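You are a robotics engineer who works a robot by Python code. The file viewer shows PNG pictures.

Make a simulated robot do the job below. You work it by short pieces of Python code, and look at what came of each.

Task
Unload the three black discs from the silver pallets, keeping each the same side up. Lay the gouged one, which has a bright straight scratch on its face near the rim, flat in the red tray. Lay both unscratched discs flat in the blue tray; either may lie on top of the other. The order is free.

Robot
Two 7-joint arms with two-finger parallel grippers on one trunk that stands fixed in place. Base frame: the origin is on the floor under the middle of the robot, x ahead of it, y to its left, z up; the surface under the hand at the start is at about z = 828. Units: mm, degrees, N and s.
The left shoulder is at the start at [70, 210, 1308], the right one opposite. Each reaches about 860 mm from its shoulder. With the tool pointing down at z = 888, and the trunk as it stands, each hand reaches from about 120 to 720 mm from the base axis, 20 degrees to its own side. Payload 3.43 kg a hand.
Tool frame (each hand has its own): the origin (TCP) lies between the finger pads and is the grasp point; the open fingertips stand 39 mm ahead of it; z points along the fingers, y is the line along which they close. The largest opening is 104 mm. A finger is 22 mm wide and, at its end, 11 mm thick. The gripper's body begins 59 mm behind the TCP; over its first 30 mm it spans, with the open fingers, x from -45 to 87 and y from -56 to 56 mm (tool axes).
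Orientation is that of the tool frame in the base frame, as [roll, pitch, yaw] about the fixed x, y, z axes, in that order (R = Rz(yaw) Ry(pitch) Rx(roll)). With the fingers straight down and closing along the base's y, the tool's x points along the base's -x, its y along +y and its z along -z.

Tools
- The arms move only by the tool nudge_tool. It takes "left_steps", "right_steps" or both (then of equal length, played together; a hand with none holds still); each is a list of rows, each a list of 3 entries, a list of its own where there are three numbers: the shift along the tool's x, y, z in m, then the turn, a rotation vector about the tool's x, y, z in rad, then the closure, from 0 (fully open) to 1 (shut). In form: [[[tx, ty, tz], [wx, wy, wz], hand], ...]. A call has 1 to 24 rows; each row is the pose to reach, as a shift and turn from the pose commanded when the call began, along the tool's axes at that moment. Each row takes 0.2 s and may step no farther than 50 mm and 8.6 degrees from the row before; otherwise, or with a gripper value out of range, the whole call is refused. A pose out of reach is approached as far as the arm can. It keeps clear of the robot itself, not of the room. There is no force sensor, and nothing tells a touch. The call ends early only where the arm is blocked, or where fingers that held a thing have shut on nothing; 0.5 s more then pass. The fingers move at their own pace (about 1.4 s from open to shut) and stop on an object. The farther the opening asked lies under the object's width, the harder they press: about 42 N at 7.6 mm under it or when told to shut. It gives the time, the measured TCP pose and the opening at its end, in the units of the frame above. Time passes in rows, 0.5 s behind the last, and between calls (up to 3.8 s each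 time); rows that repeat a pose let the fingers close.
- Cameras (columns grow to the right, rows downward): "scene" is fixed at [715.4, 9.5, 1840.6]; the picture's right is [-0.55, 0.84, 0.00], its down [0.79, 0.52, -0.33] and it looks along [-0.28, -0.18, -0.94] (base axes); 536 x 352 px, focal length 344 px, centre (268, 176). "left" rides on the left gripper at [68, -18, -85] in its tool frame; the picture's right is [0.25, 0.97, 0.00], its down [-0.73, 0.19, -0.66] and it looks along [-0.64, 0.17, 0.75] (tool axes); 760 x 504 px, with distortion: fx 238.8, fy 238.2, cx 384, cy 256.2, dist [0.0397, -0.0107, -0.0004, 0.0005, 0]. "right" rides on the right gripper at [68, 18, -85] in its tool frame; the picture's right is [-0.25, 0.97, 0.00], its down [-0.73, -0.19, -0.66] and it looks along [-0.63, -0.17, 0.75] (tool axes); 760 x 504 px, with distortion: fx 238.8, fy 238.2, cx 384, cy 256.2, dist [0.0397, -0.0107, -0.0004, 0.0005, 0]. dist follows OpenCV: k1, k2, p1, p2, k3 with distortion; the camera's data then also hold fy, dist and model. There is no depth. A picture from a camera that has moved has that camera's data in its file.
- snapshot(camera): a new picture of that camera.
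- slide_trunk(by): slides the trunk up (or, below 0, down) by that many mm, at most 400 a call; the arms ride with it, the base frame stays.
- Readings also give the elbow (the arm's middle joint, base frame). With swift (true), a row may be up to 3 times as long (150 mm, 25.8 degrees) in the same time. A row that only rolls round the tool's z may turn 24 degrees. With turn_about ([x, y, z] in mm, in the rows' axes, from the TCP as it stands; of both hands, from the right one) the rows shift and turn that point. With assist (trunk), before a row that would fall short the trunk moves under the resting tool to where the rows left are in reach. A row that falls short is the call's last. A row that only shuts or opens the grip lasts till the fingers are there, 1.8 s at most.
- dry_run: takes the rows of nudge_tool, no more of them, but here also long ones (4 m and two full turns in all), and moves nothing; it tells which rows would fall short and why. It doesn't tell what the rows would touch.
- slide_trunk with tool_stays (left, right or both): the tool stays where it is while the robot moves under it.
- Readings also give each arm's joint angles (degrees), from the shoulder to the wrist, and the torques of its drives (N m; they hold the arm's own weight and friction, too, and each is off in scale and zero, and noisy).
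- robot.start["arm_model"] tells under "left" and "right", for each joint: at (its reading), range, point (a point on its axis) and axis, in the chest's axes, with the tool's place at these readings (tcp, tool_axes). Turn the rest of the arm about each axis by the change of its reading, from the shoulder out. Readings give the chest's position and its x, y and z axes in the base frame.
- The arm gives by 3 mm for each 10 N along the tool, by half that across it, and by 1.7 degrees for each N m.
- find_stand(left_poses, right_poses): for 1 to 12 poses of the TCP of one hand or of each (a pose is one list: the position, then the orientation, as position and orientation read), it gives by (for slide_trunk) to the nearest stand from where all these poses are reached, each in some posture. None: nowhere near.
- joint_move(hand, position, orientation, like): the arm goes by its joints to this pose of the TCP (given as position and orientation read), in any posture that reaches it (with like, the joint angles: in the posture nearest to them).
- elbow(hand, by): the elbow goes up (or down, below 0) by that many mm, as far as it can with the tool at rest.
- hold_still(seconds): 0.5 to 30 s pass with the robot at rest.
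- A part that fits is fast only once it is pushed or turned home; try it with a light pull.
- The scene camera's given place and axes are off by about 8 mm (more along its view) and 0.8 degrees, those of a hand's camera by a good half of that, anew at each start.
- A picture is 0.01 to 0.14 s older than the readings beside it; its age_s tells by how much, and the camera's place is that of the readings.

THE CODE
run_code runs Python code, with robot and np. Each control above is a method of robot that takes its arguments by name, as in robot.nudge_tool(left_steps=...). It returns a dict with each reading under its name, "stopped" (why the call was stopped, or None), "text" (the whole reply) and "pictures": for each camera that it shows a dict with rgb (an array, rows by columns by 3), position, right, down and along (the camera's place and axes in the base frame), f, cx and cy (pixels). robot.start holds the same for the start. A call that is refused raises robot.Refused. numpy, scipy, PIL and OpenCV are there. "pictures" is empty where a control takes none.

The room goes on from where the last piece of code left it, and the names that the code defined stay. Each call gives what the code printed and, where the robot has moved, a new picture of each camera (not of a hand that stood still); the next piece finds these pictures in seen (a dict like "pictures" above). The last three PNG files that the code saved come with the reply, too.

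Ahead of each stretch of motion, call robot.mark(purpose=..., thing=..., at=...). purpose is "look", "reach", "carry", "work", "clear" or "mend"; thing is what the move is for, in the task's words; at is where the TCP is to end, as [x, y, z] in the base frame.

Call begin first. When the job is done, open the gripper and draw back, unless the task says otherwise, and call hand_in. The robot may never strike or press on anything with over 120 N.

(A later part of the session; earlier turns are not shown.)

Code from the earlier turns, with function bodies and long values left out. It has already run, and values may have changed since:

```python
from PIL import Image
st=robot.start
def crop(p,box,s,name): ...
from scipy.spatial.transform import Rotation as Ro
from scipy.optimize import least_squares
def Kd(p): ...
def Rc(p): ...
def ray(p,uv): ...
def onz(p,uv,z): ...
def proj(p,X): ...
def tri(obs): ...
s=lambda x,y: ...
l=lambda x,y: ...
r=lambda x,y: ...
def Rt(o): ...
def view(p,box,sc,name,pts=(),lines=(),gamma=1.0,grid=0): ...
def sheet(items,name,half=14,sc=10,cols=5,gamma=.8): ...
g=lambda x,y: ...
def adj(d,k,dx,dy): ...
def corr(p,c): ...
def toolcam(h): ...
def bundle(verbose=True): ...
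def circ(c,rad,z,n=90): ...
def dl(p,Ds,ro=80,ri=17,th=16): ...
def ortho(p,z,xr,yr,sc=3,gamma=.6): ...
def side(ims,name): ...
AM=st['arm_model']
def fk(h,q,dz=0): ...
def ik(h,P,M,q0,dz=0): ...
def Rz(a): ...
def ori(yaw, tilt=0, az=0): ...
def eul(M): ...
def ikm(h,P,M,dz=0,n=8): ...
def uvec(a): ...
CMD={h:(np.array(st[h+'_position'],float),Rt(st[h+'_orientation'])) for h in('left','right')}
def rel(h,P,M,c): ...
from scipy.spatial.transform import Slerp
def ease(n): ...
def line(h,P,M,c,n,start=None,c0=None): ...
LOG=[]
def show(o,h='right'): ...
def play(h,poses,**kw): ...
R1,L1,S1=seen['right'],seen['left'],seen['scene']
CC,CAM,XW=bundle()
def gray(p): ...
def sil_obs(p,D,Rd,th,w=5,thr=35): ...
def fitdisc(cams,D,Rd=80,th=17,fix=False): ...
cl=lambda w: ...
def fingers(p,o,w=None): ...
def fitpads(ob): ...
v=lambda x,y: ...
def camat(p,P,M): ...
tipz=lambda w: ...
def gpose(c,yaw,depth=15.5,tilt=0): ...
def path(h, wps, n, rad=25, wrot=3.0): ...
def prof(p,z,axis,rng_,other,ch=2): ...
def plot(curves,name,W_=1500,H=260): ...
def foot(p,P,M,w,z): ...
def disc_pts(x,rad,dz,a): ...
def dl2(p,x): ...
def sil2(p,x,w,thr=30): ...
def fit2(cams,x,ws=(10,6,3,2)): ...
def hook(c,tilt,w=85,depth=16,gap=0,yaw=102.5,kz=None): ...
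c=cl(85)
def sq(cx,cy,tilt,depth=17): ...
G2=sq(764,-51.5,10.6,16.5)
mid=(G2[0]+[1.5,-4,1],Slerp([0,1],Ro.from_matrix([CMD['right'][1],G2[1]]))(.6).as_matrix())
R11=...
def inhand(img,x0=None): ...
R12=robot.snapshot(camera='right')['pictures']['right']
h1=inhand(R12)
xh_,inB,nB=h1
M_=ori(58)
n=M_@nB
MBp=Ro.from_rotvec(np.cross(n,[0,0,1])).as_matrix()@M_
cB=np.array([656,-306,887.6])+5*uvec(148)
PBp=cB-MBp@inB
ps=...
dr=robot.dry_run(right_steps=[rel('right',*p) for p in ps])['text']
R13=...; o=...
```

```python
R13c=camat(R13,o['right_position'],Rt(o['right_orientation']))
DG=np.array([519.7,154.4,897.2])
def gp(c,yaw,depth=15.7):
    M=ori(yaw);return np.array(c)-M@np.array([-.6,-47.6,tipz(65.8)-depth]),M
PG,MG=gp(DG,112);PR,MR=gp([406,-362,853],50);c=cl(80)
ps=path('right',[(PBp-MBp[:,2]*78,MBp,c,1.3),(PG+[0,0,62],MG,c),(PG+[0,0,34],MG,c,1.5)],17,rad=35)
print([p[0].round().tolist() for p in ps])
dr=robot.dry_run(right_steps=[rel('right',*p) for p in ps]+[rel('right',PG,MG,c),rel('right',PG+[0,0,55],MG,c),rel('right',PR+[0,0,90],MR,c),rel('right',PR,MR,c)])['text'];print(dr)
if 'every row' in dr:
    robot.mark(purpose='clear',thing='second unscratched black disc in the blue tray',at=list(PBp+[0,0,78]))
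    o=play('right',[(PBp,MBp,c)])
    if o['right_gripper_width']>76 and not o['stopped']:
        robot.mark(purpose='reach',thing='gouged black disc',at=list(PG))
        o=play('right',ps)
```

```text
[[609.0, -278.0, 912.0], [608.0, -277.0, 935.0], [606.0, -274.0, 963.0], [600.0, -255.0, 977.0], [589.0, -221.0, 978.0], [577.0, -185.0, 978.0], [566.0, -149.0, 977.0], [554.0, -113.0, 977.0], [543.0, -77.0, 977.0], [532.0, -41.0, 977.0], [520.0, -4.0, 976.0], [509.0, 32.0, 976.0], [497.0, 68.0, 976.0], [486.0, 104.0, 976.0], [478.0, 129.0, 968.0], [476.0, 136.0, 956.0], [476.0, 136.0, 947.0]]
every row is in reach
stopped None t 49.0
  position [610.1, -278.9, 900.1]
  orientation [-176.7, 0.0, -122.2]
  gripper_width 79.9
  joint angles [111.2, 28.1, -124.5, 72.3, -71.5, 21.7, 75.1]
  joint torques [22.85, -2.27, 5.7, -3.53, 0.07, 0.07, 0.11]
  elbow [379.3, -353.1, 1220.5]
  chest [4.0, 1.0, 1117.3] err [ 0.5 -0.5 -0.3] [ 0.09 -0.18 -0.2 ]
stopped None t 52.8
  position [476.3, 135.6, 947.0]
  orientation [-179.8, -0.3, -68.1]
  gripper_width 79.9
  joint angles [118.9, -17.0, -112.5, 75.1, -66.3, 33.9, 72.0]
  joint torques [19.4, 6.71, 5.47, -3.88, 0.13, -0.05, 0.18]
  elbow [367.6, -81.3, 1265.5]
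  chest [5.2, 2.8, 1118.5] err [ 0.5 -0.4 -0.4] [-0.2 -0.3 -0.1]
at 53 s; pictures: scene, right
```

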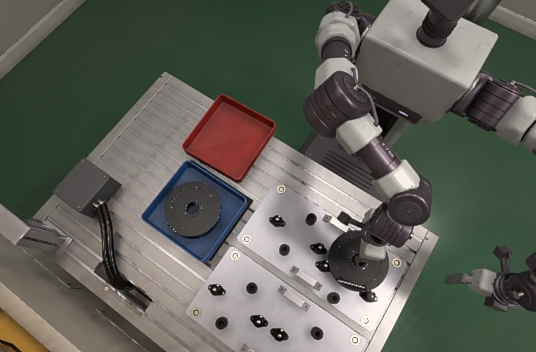

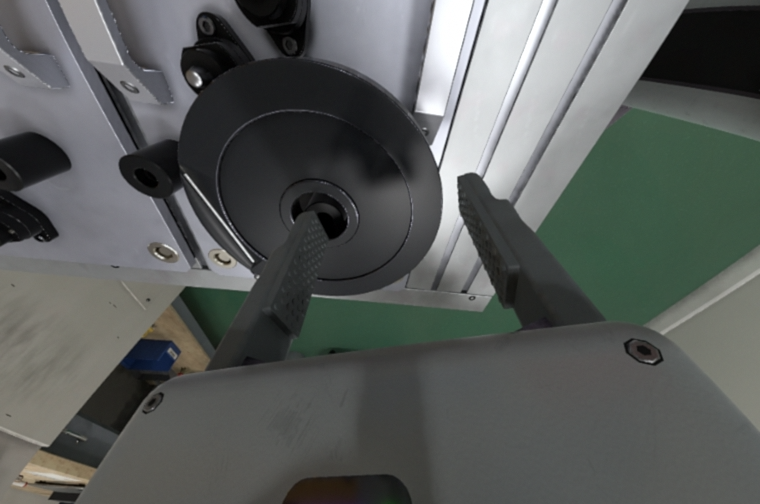

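```python
R14=seen['right'];R14c=camat(R14,*CMD['right'])
x14=fit2([R14c],np.r_[DG,0,0],(10,6,3,2));fit2([camat(R14,o['right_position'],Rt(o['right_orientation']))],x14,(3,2))
view(R14c,(150,0,540,320),4,'a.png',lines=dl2(R14c,x14)+foot(R14c,*CMD['right'],80,x14[2]),gamma=.5)
S4=corr(seen['scene'],CC['scene'])
side([ortho(c_,838,(270,550),(-500,-220),2.2) for c_ in (S4,R13c,CAM['R'])],'b.png')
plot([[(k,prof(p,838,1,(-475,-440),(420,470),1)) for k,p in(('S',S4),('R',CAM['R']))],
[(k,prof(p,838,0,(490,525),(-300,-280),1)) for k,p in(('L',CAM['L']),('R',CAM['R']))],
[(k,prof(p,838,1,(-280,-245),(475,490),1)) for k,p in(('R13',R13c),('R',CAM['R']))]],'c.png')
```

```text
[517.5 155.7 896.9   0.1   0.2] [121] 0.1
[518.4 155.1 896.7  -0.1  -0.1] [120] 0.07
at 53 s; pictures: a.png, b.png, c.png
```

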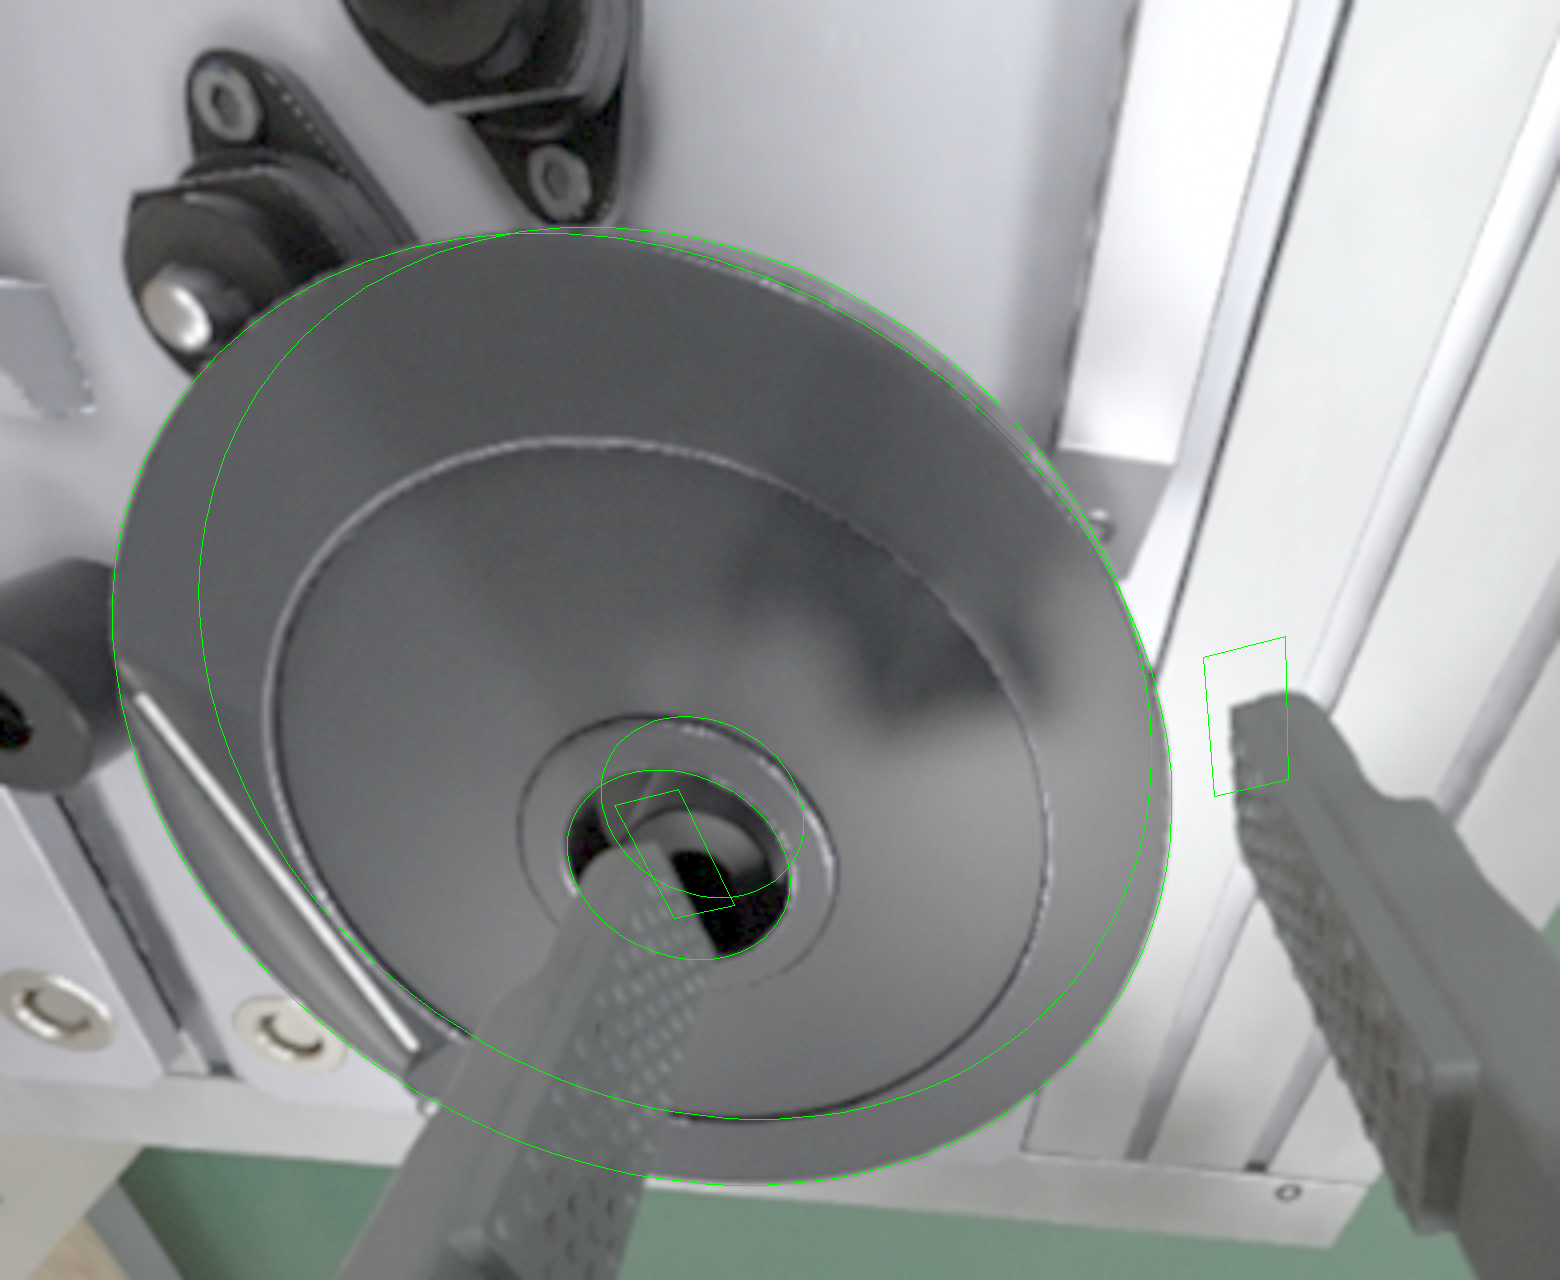

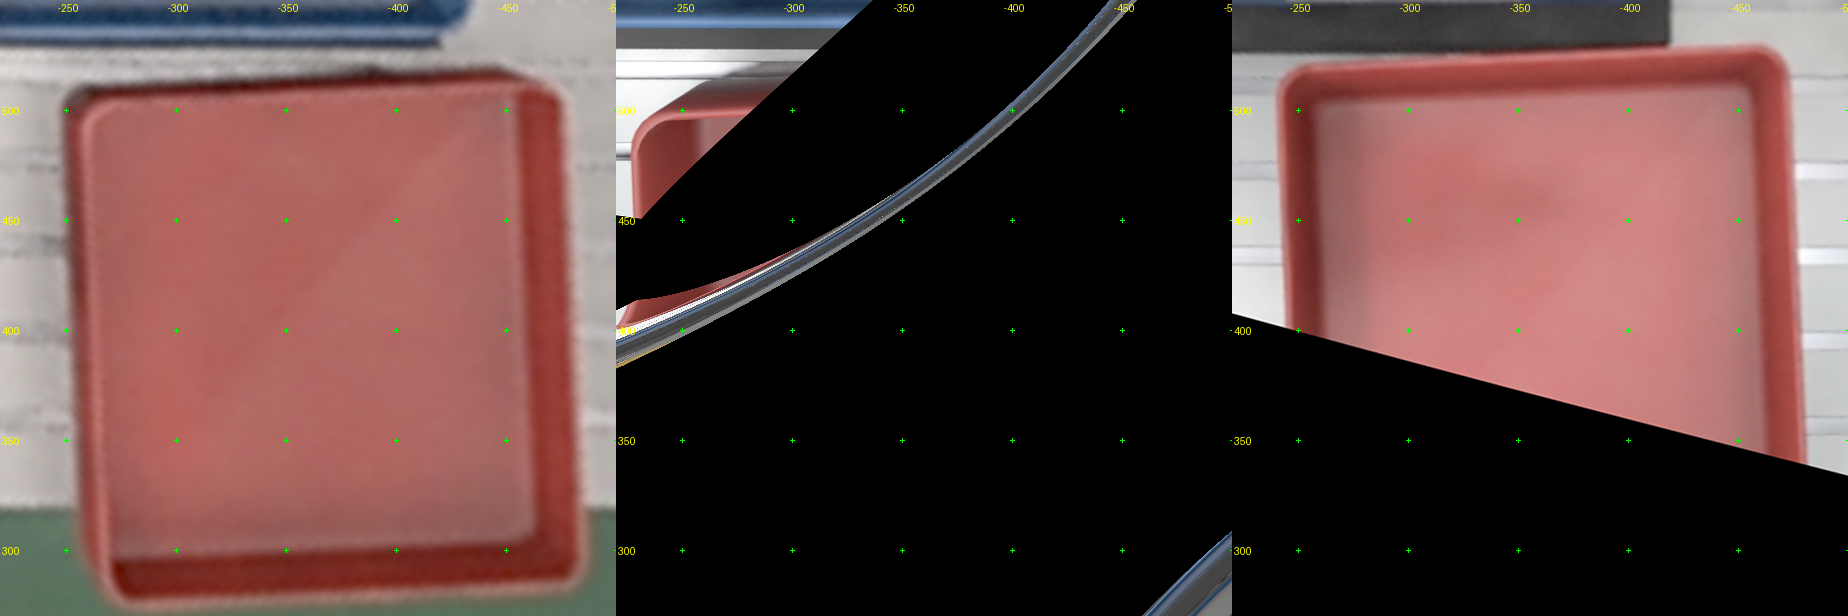

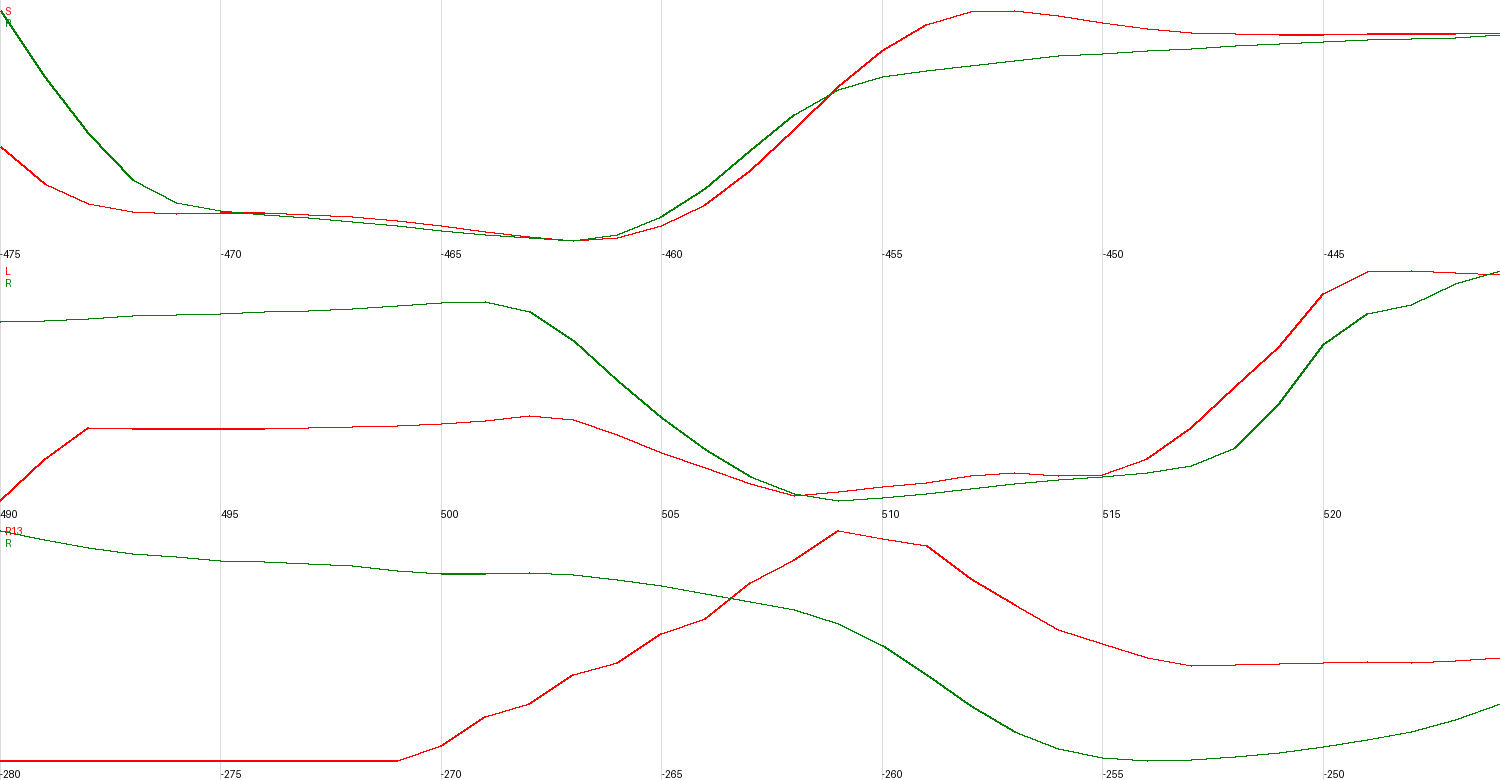

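```python
DG=np.array([517.7,155.5,896.8]);PG,MG=gp(DG,112,15.7)
robot.mark(purpose='reach',thing='gouged black disc',at=list(PG))
o=play('right',line('right',PG,MG,cl(80),5))
if not o['stopped'] and abs(o['right_position'][2]-PG[2])<2.5:
    o=play('right',[(PG,MG,1.0)])
    Rg2=robot.snapshot(camera='right')['pictures']['right'];hg=inhand(Rg2)
    if 63<o['right_gripper_width']<68 and np.abs(hg[0][3:]).max()<3:
        robot.mark(purpose='carry',thing='gouged black disc to the red tray',at=[371,-333,871])
        o=play('right',line('right',PG+[0,0,28],MG,1.0,4))
        R15=robot.snapshot(camera='right')['pictures']['right'];hg=inhand(R15)
```

```text
stopped None t 54.2
  position [475.0, 135.8, 914.7]
  orientation [-179.3, -0.2, -68.3]
  gripper_width 79.6
  joint angles [115.0, -17.2, -113.3, 76.1, -65.0, 29.5, 73.4]
  joint torques [16.11, 3.9, 4.82, -2.75, 0.41, 0.21, 0.12]
  elbow [373.6, -77.2, 1247.5]
  chest [2.8, 2.0, 1118.7] err [ 1.2 -1.3  1.7] [ 0.07 -0.72 -0.3 ]
stopped None t 55.1
  position [475.7, 137.3, 914.0]
  orientation [-179.5, 0.0, -68.2]
  gripper_width 65.5
  joint angles [114.7, -17.1, -113.3, 76.1, -64.9, 29.4, 73.3]
  joint torques [18.58, 4.25, 5.03, -3.08, -0.02, 0.48, 0.11]
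  elbow [375.1, -75.5, 1247.0]
  chest [4.4, 2.7, 1118.8] err [1.9 0.2 1. ] [ 0.19 -0.46 -0.2 ]
[ 47.7   1.5 -16.4  -0.2   0.2] [77] 0.1
stopped None t 56.3
  position [474.5, 135.7, 939.6]
  orientation [179.5, -0.1, -68.2]
  gripper_width 65.5
  joint angles [117.7, -17.3, -112.2, 74.6, -67.1, 33.6, 71.5]
  joint torques [24.14, 8.22, 7.15, -5.21, 0.03, -0.34, 0.18]
  elbow [367.5, -77.5, 1262.1]
  chest [4.8, 4.6, 1118.5] err [ 0.7 -1.4 -1.4] [-0.28  0.43 -0.2 ]
[ 47.8   1.4 -16.4  -0.1   0.4] [63] 0.11
at 56 s; pictures: scene, right
```

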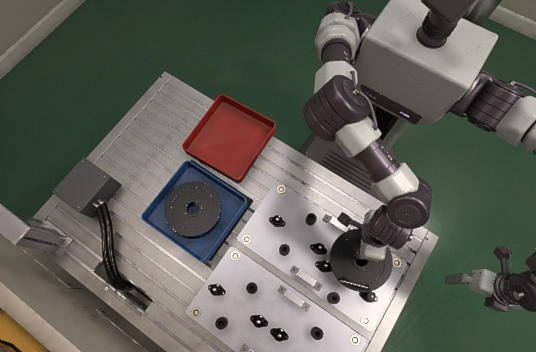

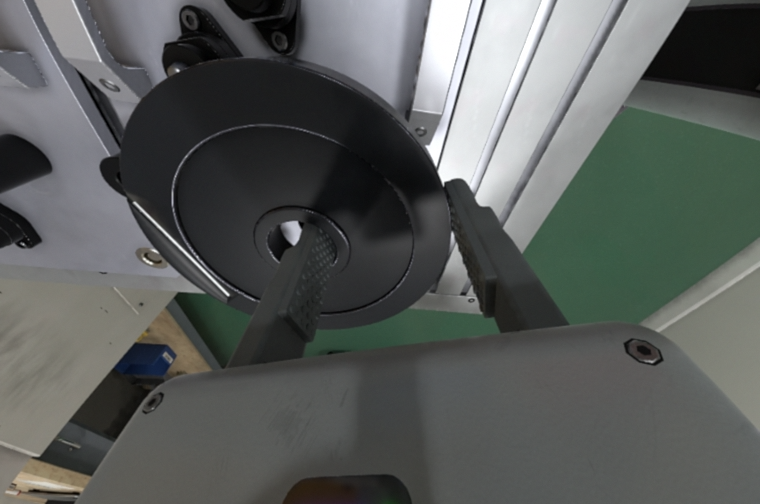

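```python
inG=hg[1];MR=ori(52);PR=np.array([409,-362,855.2])-MR@inG;print(PR)
robot.mark(purpose='carry',thing='gouged black disc to the red tray',at=list(PR))
ps=path('right',[(PG+[-5,-25,46],ori(109),1,1.3),(np.r_[PR[:2],948],MR,1),(PR+[0,0,12],MR,1,2.0),(PR,MR,1,5)],24,rad=40)
print([p[0].round().tolist() for p in ps])
dr=robot.dry_run(right_steps=[rel('right',*p) for p in ps])['text'];print(dr)
if 'every row' in dr:
    o=play('right',ps)
```

```text
[ 370.46317125 -333.65990829  871.64322822]
[[472.0, 129.0, 947.0], [468.0, 111.0, 954.0], [463.0, 85.0, 958.0], [456.0, 55.0, 958.0], [450.0, 25.0, 957.0], [443.0, -5.0, 956.0], [436.0, -35.0, 955.0], [430.0, -65.0, 955.0], [423.0, -96.0, 954.0], [416.0, -126.0, 953.0], [410.0, -156.0, 952.0], [403.0, -186.0, 952.0], [396.0, -216.0, 951.0], [390.0, -246.0, 950.0], [383.0, -277.0, 949.0], [377.0, -306.0, 948.0], [372.0, -325.0, 942.0], [371.0, -333.0, 931.0], [370.0, -334.0, 915.0], [370.0, -334.0, 900.0], [370.0, -334.0, 887.0], [370.0, -334.0, 878.0], [370.0, -334.0, 874.0], [370.0, -334.0, 872.0]]
every row is in reach
stopped None t 61.6
  position [370.0, -335.7, 870.4]
  orientation [179.8, 0.5, -128.1]
  gripper_width 65.5
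  joint angles [124.5, 61.8, -130.6, 131.6, -72.3, 5.3, 103.1]
  joint torques [15.92, -7.41, 8.94, -2.05, -0.03, -0.32, 0.14]
  elbow [236.8, -512.6, 1212.8]
  chest [4.0, -0.5, 1120.7] err [-0.5 -2.  -1.2] [ 0.52 -0.15 -0.1 ]
at 62 s; pictures: scene, right
```

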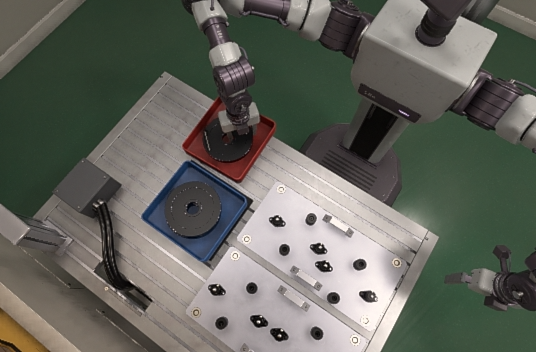

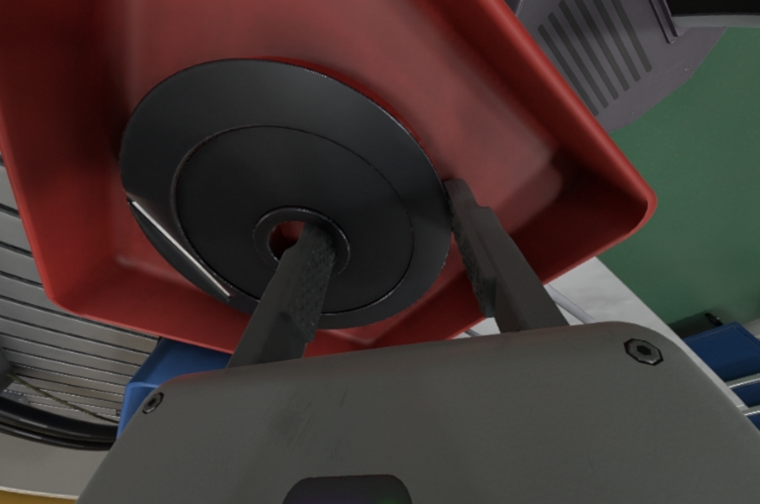

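```python
def frames(q):
    m=AM['right'];Rm=np.eye(3);t=np.zeros(3);out=[]
    for i in range(7):
        a=np.array(m['axis'][i]);a/=np.linalg.norm(a);p=np.array(m['point'][i])
        P_,A_=Rm@p+t,Rm@a
        Ri=Ro.from_rotvec(a*np.radians(q[i]-m['at'][i])).as_matrix();t=t+Rm@(p-Ri@p);Rm=Rm@Ri
        out.append((P_,A_))
    return out,Rm@m['tcp']+t,Rm@np.array(m['tool_axes']).T
def reg(o_):
    f,T,M=frames(o_['right_joint angles'])
    col=lambda X,n:np.array([f[i][1]@np.cross(X-f[i][0],[0,0,1])/1000 if i<n else 0 for i in range(7)])
    return np.c_[col(f[3][0],3),col(f[4][0],4),col(f[5][0],5),col(T,7),np.eye(7)],col(T+M@[0,-47,25],7)
free=[x for x in LOG[1:] if x['right_gripper_width']>75 or x['right_gripper_width']<5]+[st]
A_=np.vstack([reg(x)[0] for x in free]);b_=np.concatenate([x['right_joint torques'] for x in free])
th=least_squares(lambda t:A_@t-b_,np.zeros(A_.shape[1]),loss='soft_l1',f_scale=.4).x
wt=1/np.array([.7,.6,.4,.35,.15,.15,.1])
for x in LOG[1:]:
    G_,j=reg(x);r_=np.array(x['right_joint torques'])-G_@th
    print(x['time'],x['right_gripper_width'],round((j*wt)@(r_*wt)/((j*wt)@(j*wt)),1))
R16=seen['right'];R16c=camat(R16,o['right_position'],Rt(o['right_orientation']))
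side([ortho(c_,836,(270,550),(-500,-220),2.2) for c_ in (S4,R16c,CAM['R'])],'b.png')
```

```text
9.8 104.1 0.8
12.8 104.1 -0.2
14.0 82.0 0.5
15.4 82.0 1.1
16.3 65.8 0.3
18.6 65.8 9.1
21.6 65.8 9.1
22.9 65.8 7.6
23.7 81.4 -1.8
27.0 81.4 0.6
29.3 81.4 0.2
30.3 68.1 -2.6
32.7 0.1 0.1
35.8 84.6 0.5
37.4 85.3 -2.3
38.9 85.3 -1.1
40.8 66.5 0.9
43.3 66.5 10.4
47.8 66.5 6.7
49.0 79.9 -0.1
52.8 79.9 0.4
54.2 79.6 -6.1
55.1 65.5 -3.8
56.3 65.5 9.7
61.6 65.5 9.6
at 62 s; pictures: b.png
```

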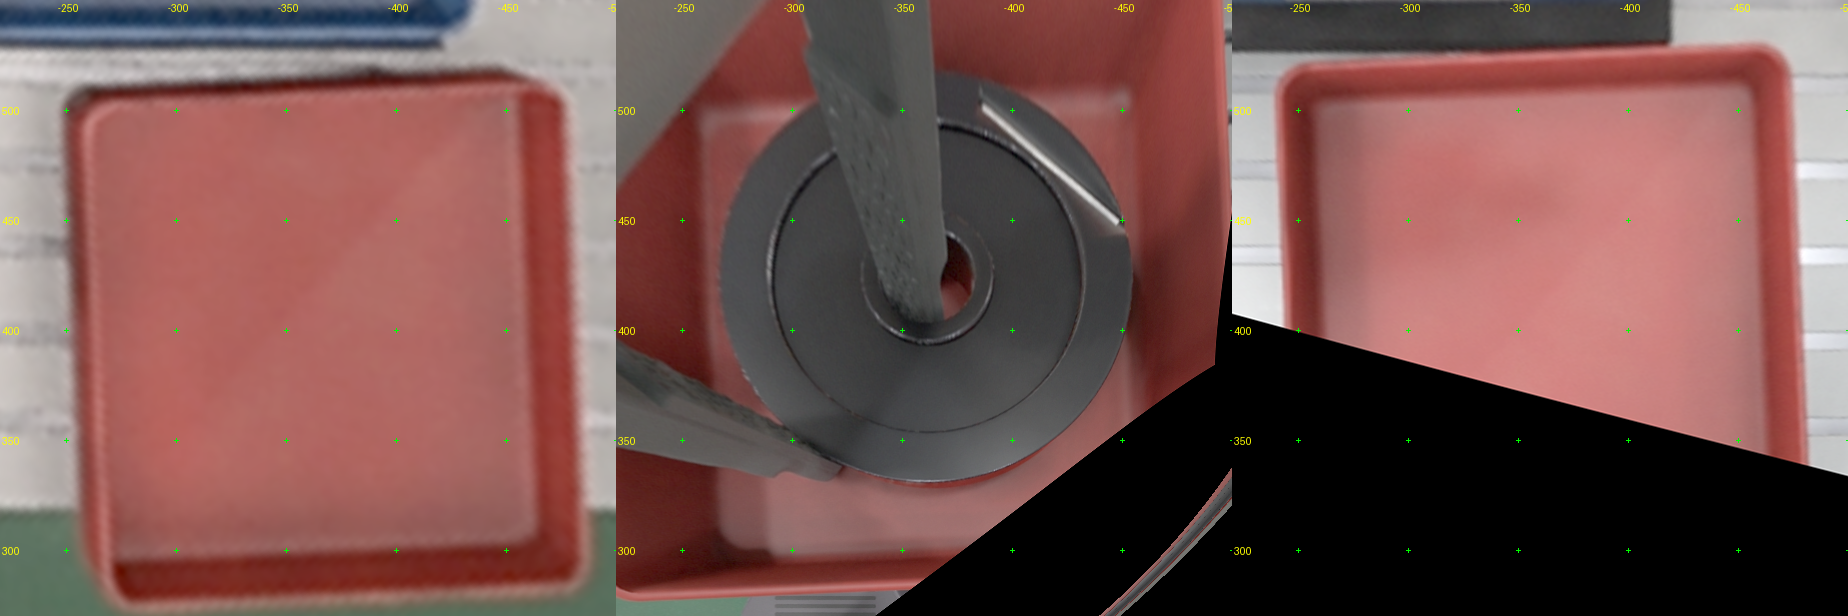

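```python
def load(x):
    G_,j=reg(x);r_=np.array(x['right_joint torques'])-G_@th;return (j*wt)@(r_*wt)/((j*wt)@(j*wt))
PR=PR-[0,0,4]
robot.mark(purpose='carry',thing='gouged black disc to the red tray',at=list(PR))
o=play('right',line('right',PR,MR,1.0,2));print('load',load(o))
if load(o)<7.5:
    end=PR+[20,-10,170]
    robot.mark(purpose='clear',thing='gouged black disc in the red tray',at=list(end))
    o=play('right',[(PR,MR,cl(79))])
    if o['right_gripper_width']>75 and not o['stopped']:
        ps=path('right',[(PR+[0,0,60],MR,cl(79),1.5),(end,MR,cl(79))],9,rad=15)
        ps=[(p,m,cl(79) if p[2]<PR[2]+75 else 0.0) for p,m,_ in ps]
        print([(p[0].round().tolist(),round(p[2],2)) for p in ps])
        dr=robot.dry_run(right_steps=[rel('right',*p) for p in ps])['text'];print(dr)
        if 'every row' in dr:o=play('right',ps)
```

```text
stopped None t 63.1
  position [370.8, -334.6, 866.5]
  orientation [-180.0, 0.2, -128.0]
  gripper_width 65.5
  joint angles [123.5, 61.2, -130.5, 131.5, -71.8, 4.6, 103.5]
  joint torques [16.37, -7.2, 8.57, -1.64, -0.07, -0.31, 0.14]
  elbow [238.4, -510.3, 1209.0]
  chest [4.3, -0.3, 1120.8] err [ 0.3 -0.9 -1.1] [ 0.16 -0.12  0.  ]
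load 9.051804888231711
at 63 s; pictures: scene, right
```

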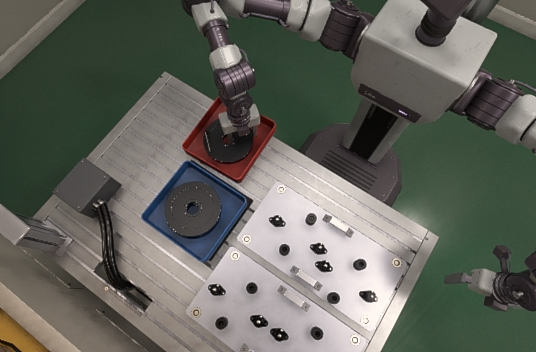

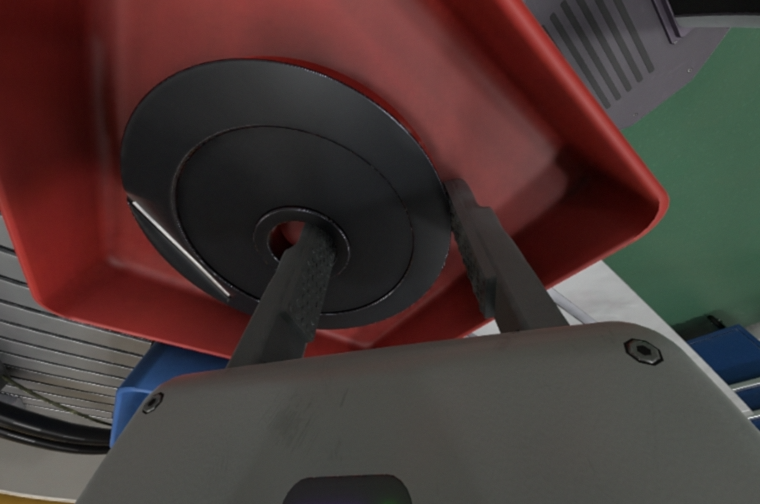

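```python
PR=PR-[0,0,2]
robot.mark(purpose='carry',thing='gouged black disc to the red tray',at=list(PR))
o=play('right',[(PR,MR,1.0)]);print('load',load(o))
if load(o)<8:
    end=PR+[20,-10,170]
    robot.mark(purpose='clear',thing='gouged black disc in the red tray',at=list(end))
    o=play('right',[(PR,MR,cl(79))])
    if o['right_gripper_width']>75 and not o['stopped']:
        ps=path('right',[(PR+[0,0,60],MR,cl(79),1.5),(end,MR,cl(79))],9,rad=15)
        ps=[(p,m,cl(79) if p[2]<PR[2]+75 else 0.0) for p,m,_ in ps]
        print([(p[0].round().tolist(),round(p[2],2)) for p in ps])
        dr=robot.dry_run(right_steps=[rel('right',*p) for p in ps])['text'];print(dr)
        if 'every row' in dr:o=play('right',ps)
```

```text
stopped None t 63.5
  position [370.0, -334.9, 864.0]
  orientation [-179.8, 0.1, -128.1]
  gripper_width 65.5
  joint angles [123.2, 61.3, -130.6, 131.5, -71.8, 4.2, 103.5]
  joint torques [16.09, -6.92, 8.37, -1.86, 0.06, -0.25, 0.1]
  elbow [239.5, -507.6, 1209.0]
  chest [4.1, -0.4, 1120.8] err [-0.5 -1.2 -1.6] [-0.04 -0.22 -0.1 ]
load 8.213903177784369
at 64 s; pictures: scene
```

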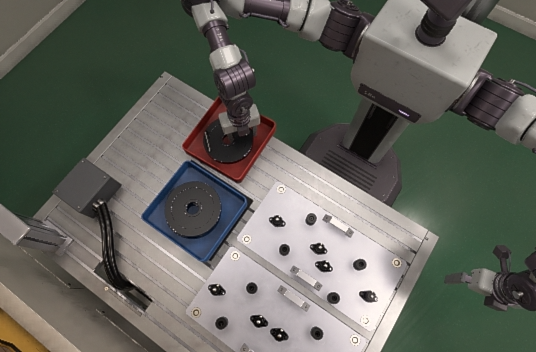

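```python
end=PR+[20,-10,170]
robot.mark(purpose='clear',thing='gouged black disc in the red tray',at=list(end))
o=play('right',[(PR,MR,cl(79))]);print(load(o))
if o['right_gripper_width']>75 and not o['stopped']:
    ps=path('right',[(PR+[0,0,60],MR,cl(79),1.5),(end,MR,cl(79))],9,rad=15)
    ps=[(p,m,cl(79) if p[2]<PR[2]+75 else 0.0) for p,m,_ in ps]
    print([(p[0].round().tolist(),round(p[2],2)) for p in ps])
    dr=robot.dry_run(right_steps=[rel('right',*p) for p in ps])['text'];print(dr)
    if 'every row' in dr:o=play('right',ps)
```

```text
stopped None t 64.3
  position [372.0, -333.7, 866.7]
  orientation [-179.9, 0.0, -128.1]
  gripper_width 78.9
  joint angles [123.3, 61.2, -130.4, 131.0, -72.0, 4.7, 103.2]
  joint torques [12.5, -6.38, 5.83, -1.34, 0.26, -0.11, 0.09]
  elbow [239.9, -509.8, 1210.0]
  chest [3.3, 0.9, 1119.9] err [ 1.5 -0.   1.1] [-0.06 -0.08 -0.1 ]
-1.5898351336037484
[([370.0, -334.0, 873.0], 0.24), ([370.0, -334.0, 888.0], 0.24), ([370.0, -334.0, 907.0], 0.24), ([371.0, -334.0, 927.0], 0.24), ([375.0, -336.0, 953.0], 0.0), ([380.0, -339.0, 981.0], 0.0), ([385.0, -341.0, 1008.0], 0.0), ([389.0, -343.0, 1026.0], 0.0), ([390.0, -344.0, 1036.0], 0.0)]
every row is in reach
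stopped None t 67.2
  position [390.4, -344.7, 1034.3]
  orientation [-179.9, 0.2, -128.0]
  gripper_width 103.8
  joint angles [150.2, 54.8, -131.2, 121.6, -83.8, 32.0, 94.5]
  joint torques [12.37, -9.23, 6.34, -3.59, 0.01, 0.01, 0.14]
  elbow [199.4, -486.2, 1302.5]
  chest [3.2, -0.7, 1118.8] err [-0.1 -1.  -1.3] [ 0.1 -0.2 -0. ]
at 67 s; pictures: scene, right
```

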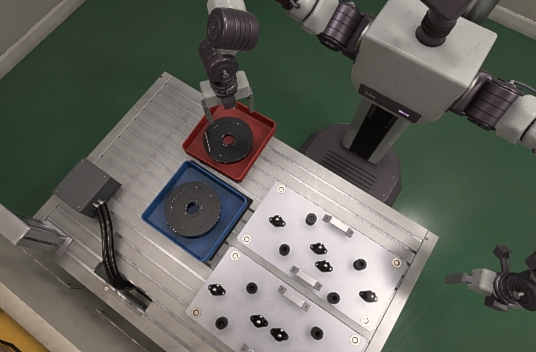

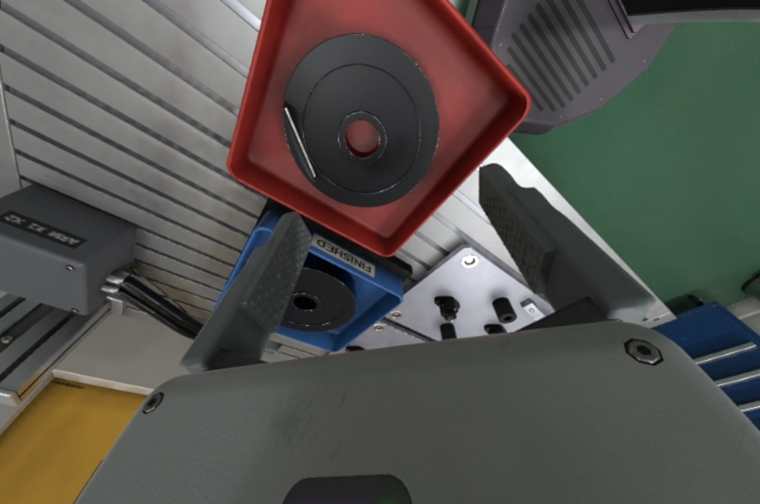

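```python
Sf=corr(seen['scene'],CC['scene']);Rf=camat(seen['right'],o['right_position'],Rt(o['right_orientation']))
xr=fit2([Rf],[410,-362,849,0,0],(6,3,2))
Ds=[np.array([410,-362,849.]),np.array([652,-303.5,888.])]
view(Rf,(220,0,540,360),4,'a.png',lines=dl(Rf,Ds,80,18,20),gamma=.6)
view(Sf,(130,85,290,270),7,'b.png',lines=dl(Sf,Ds,80,18,20),gamma=.7)
a=gray(S1);b=gray(Sf)
Image.fromarray(np.dstack([a,b,b]).astype('uint8')).resize((1608,1056),Image.BICUBIC).save('c.png')
```

```text
[ 411.6 -358.6  844.5   -5.1    1. ] [70] 0.1
at 67 s; pictures: a.png, b.png, c.png
```

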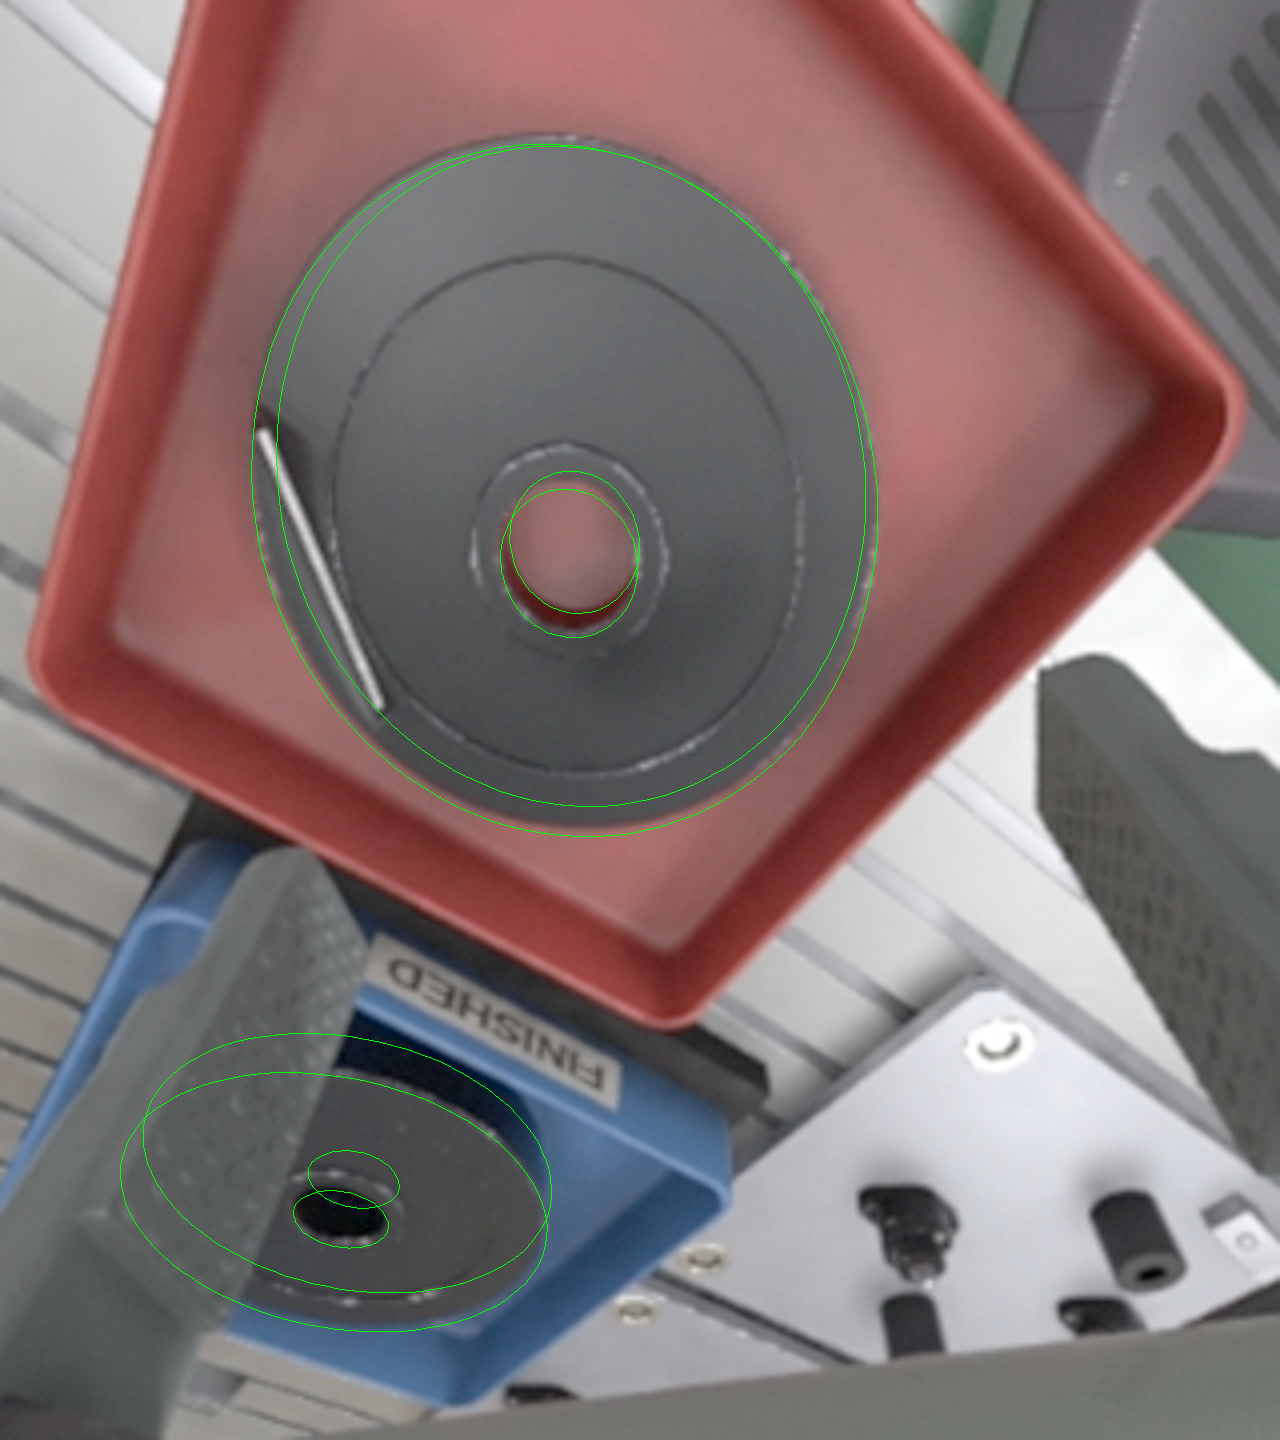

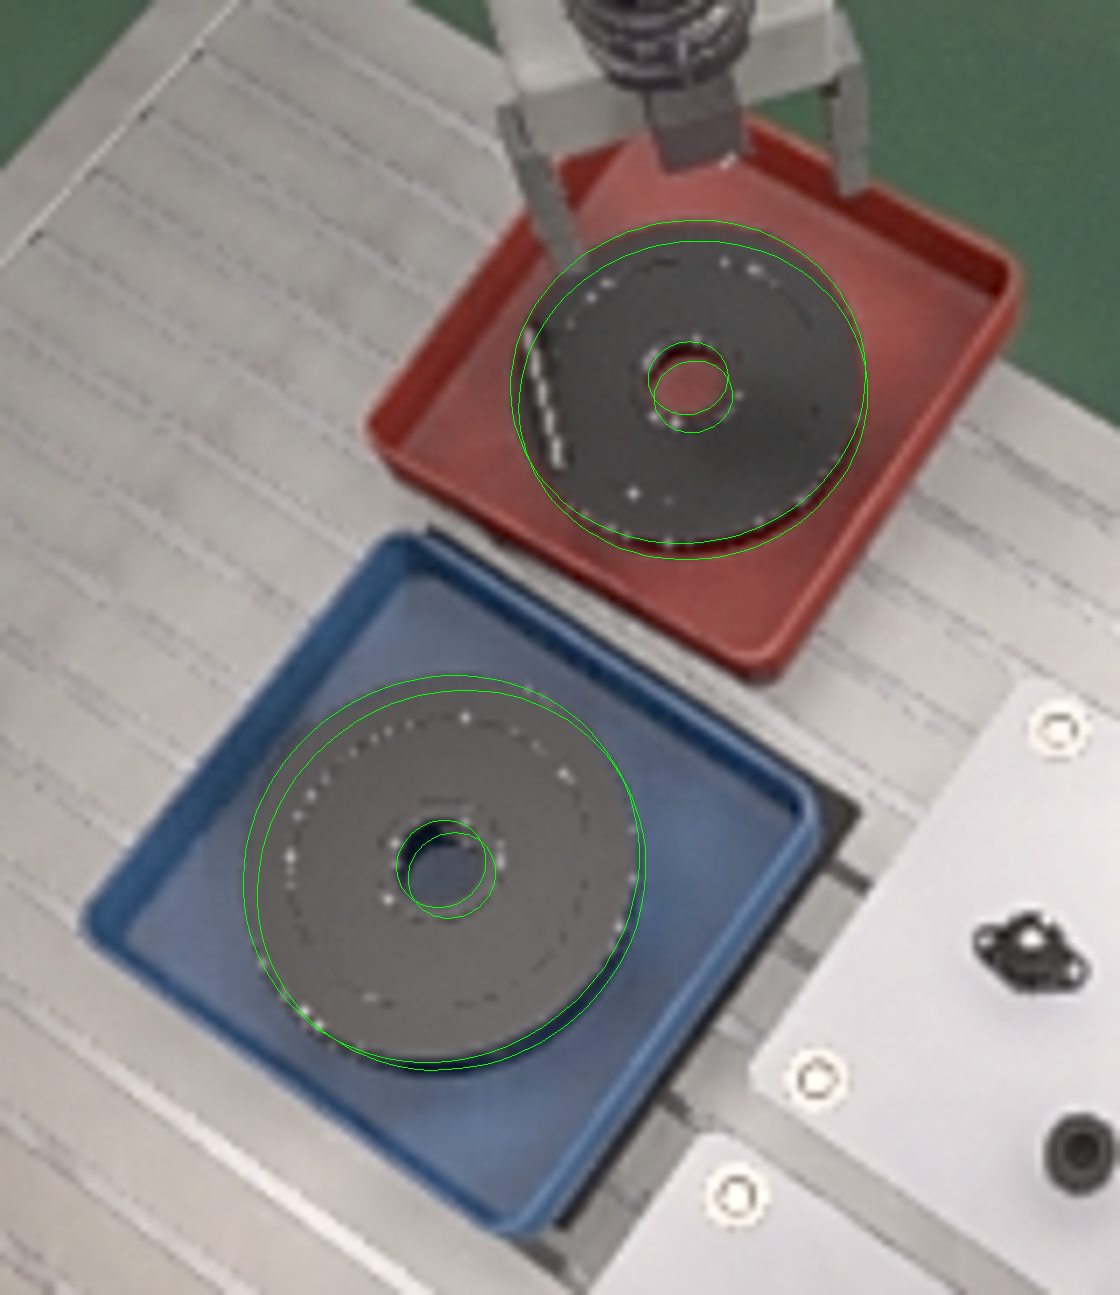

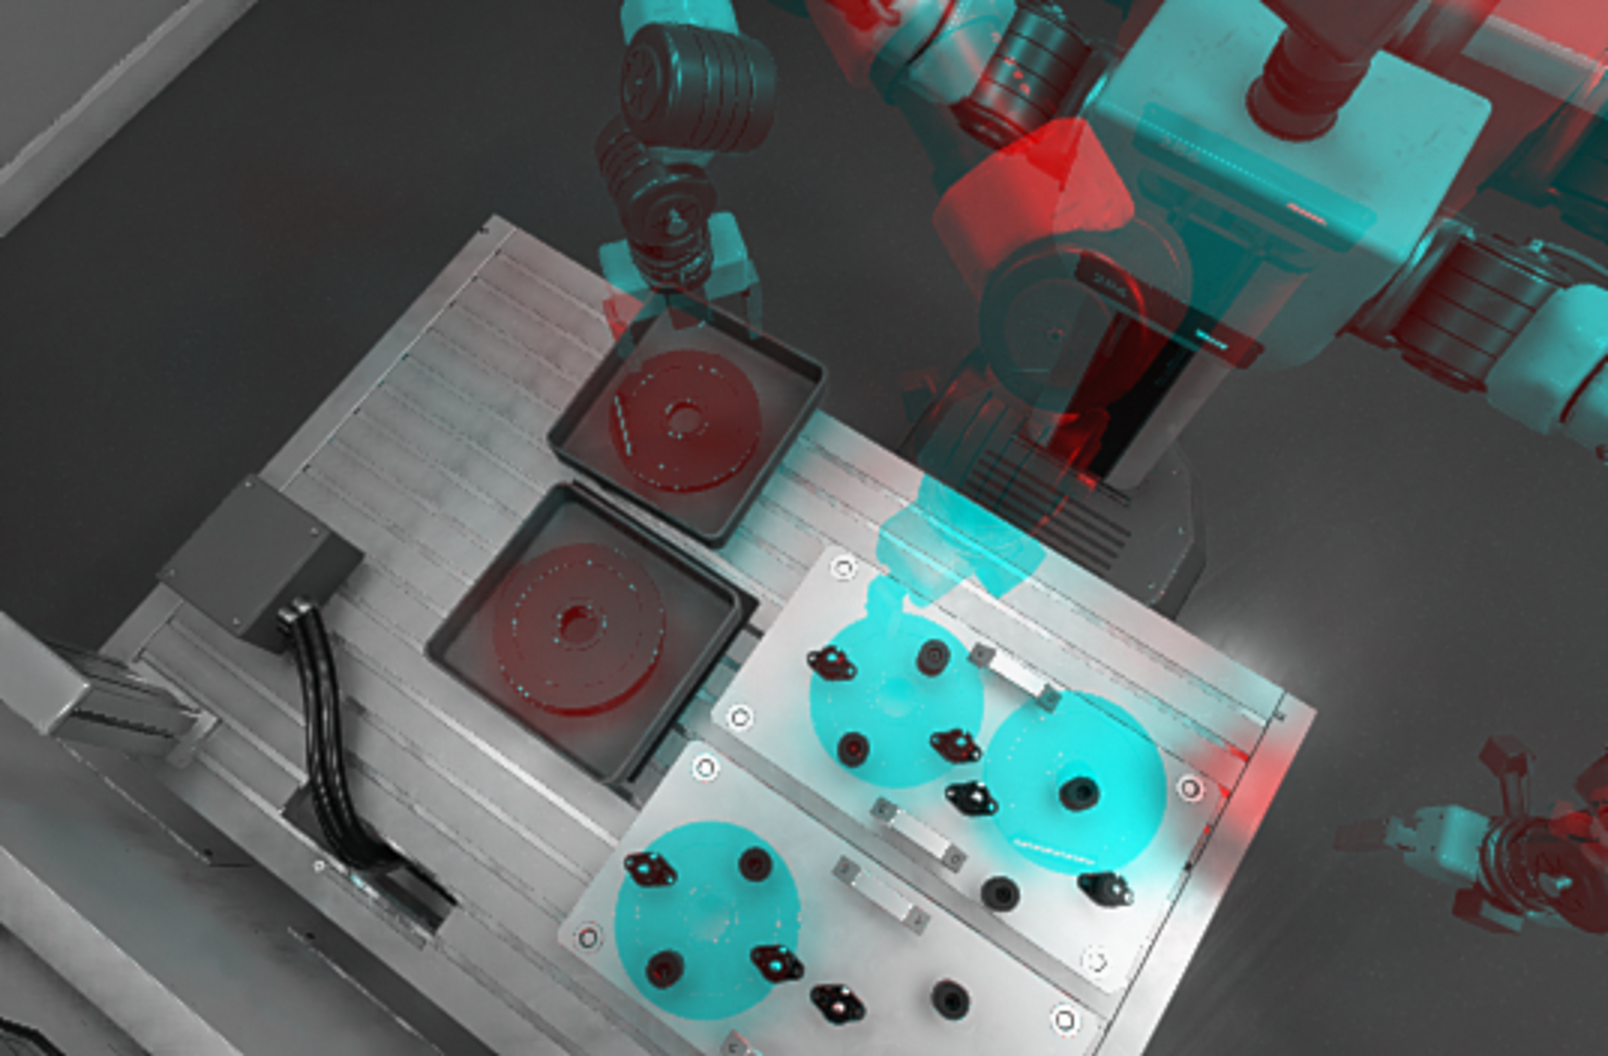

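```python
Rq=dict(Rf);im=np.asarray(Rf['rgb']).astype(float)
Rq['rgb']=np.repeat(np.clip((im[...,0]-im[...,1])*1.5+20,0,255)[...,None],3,2)
fit2([Rq],[408,-365,849,0,0],(6,3,2))
Rq['rgb']=np.repeat(im[...,:1],3,2)
fit2([Rq],[408,-365,849,0,0],(6,3,2))
```

```text
[ 408.6 -362.8  848.3   -0.6    0.1] [180] 0.1
[ 408.5 -363.6  846.     1.2   -1.7] [136] 0.13
at 67 s; pictures: none, as the robot has not moved
```

Request:
hand_in()

```text
Handed in.
```

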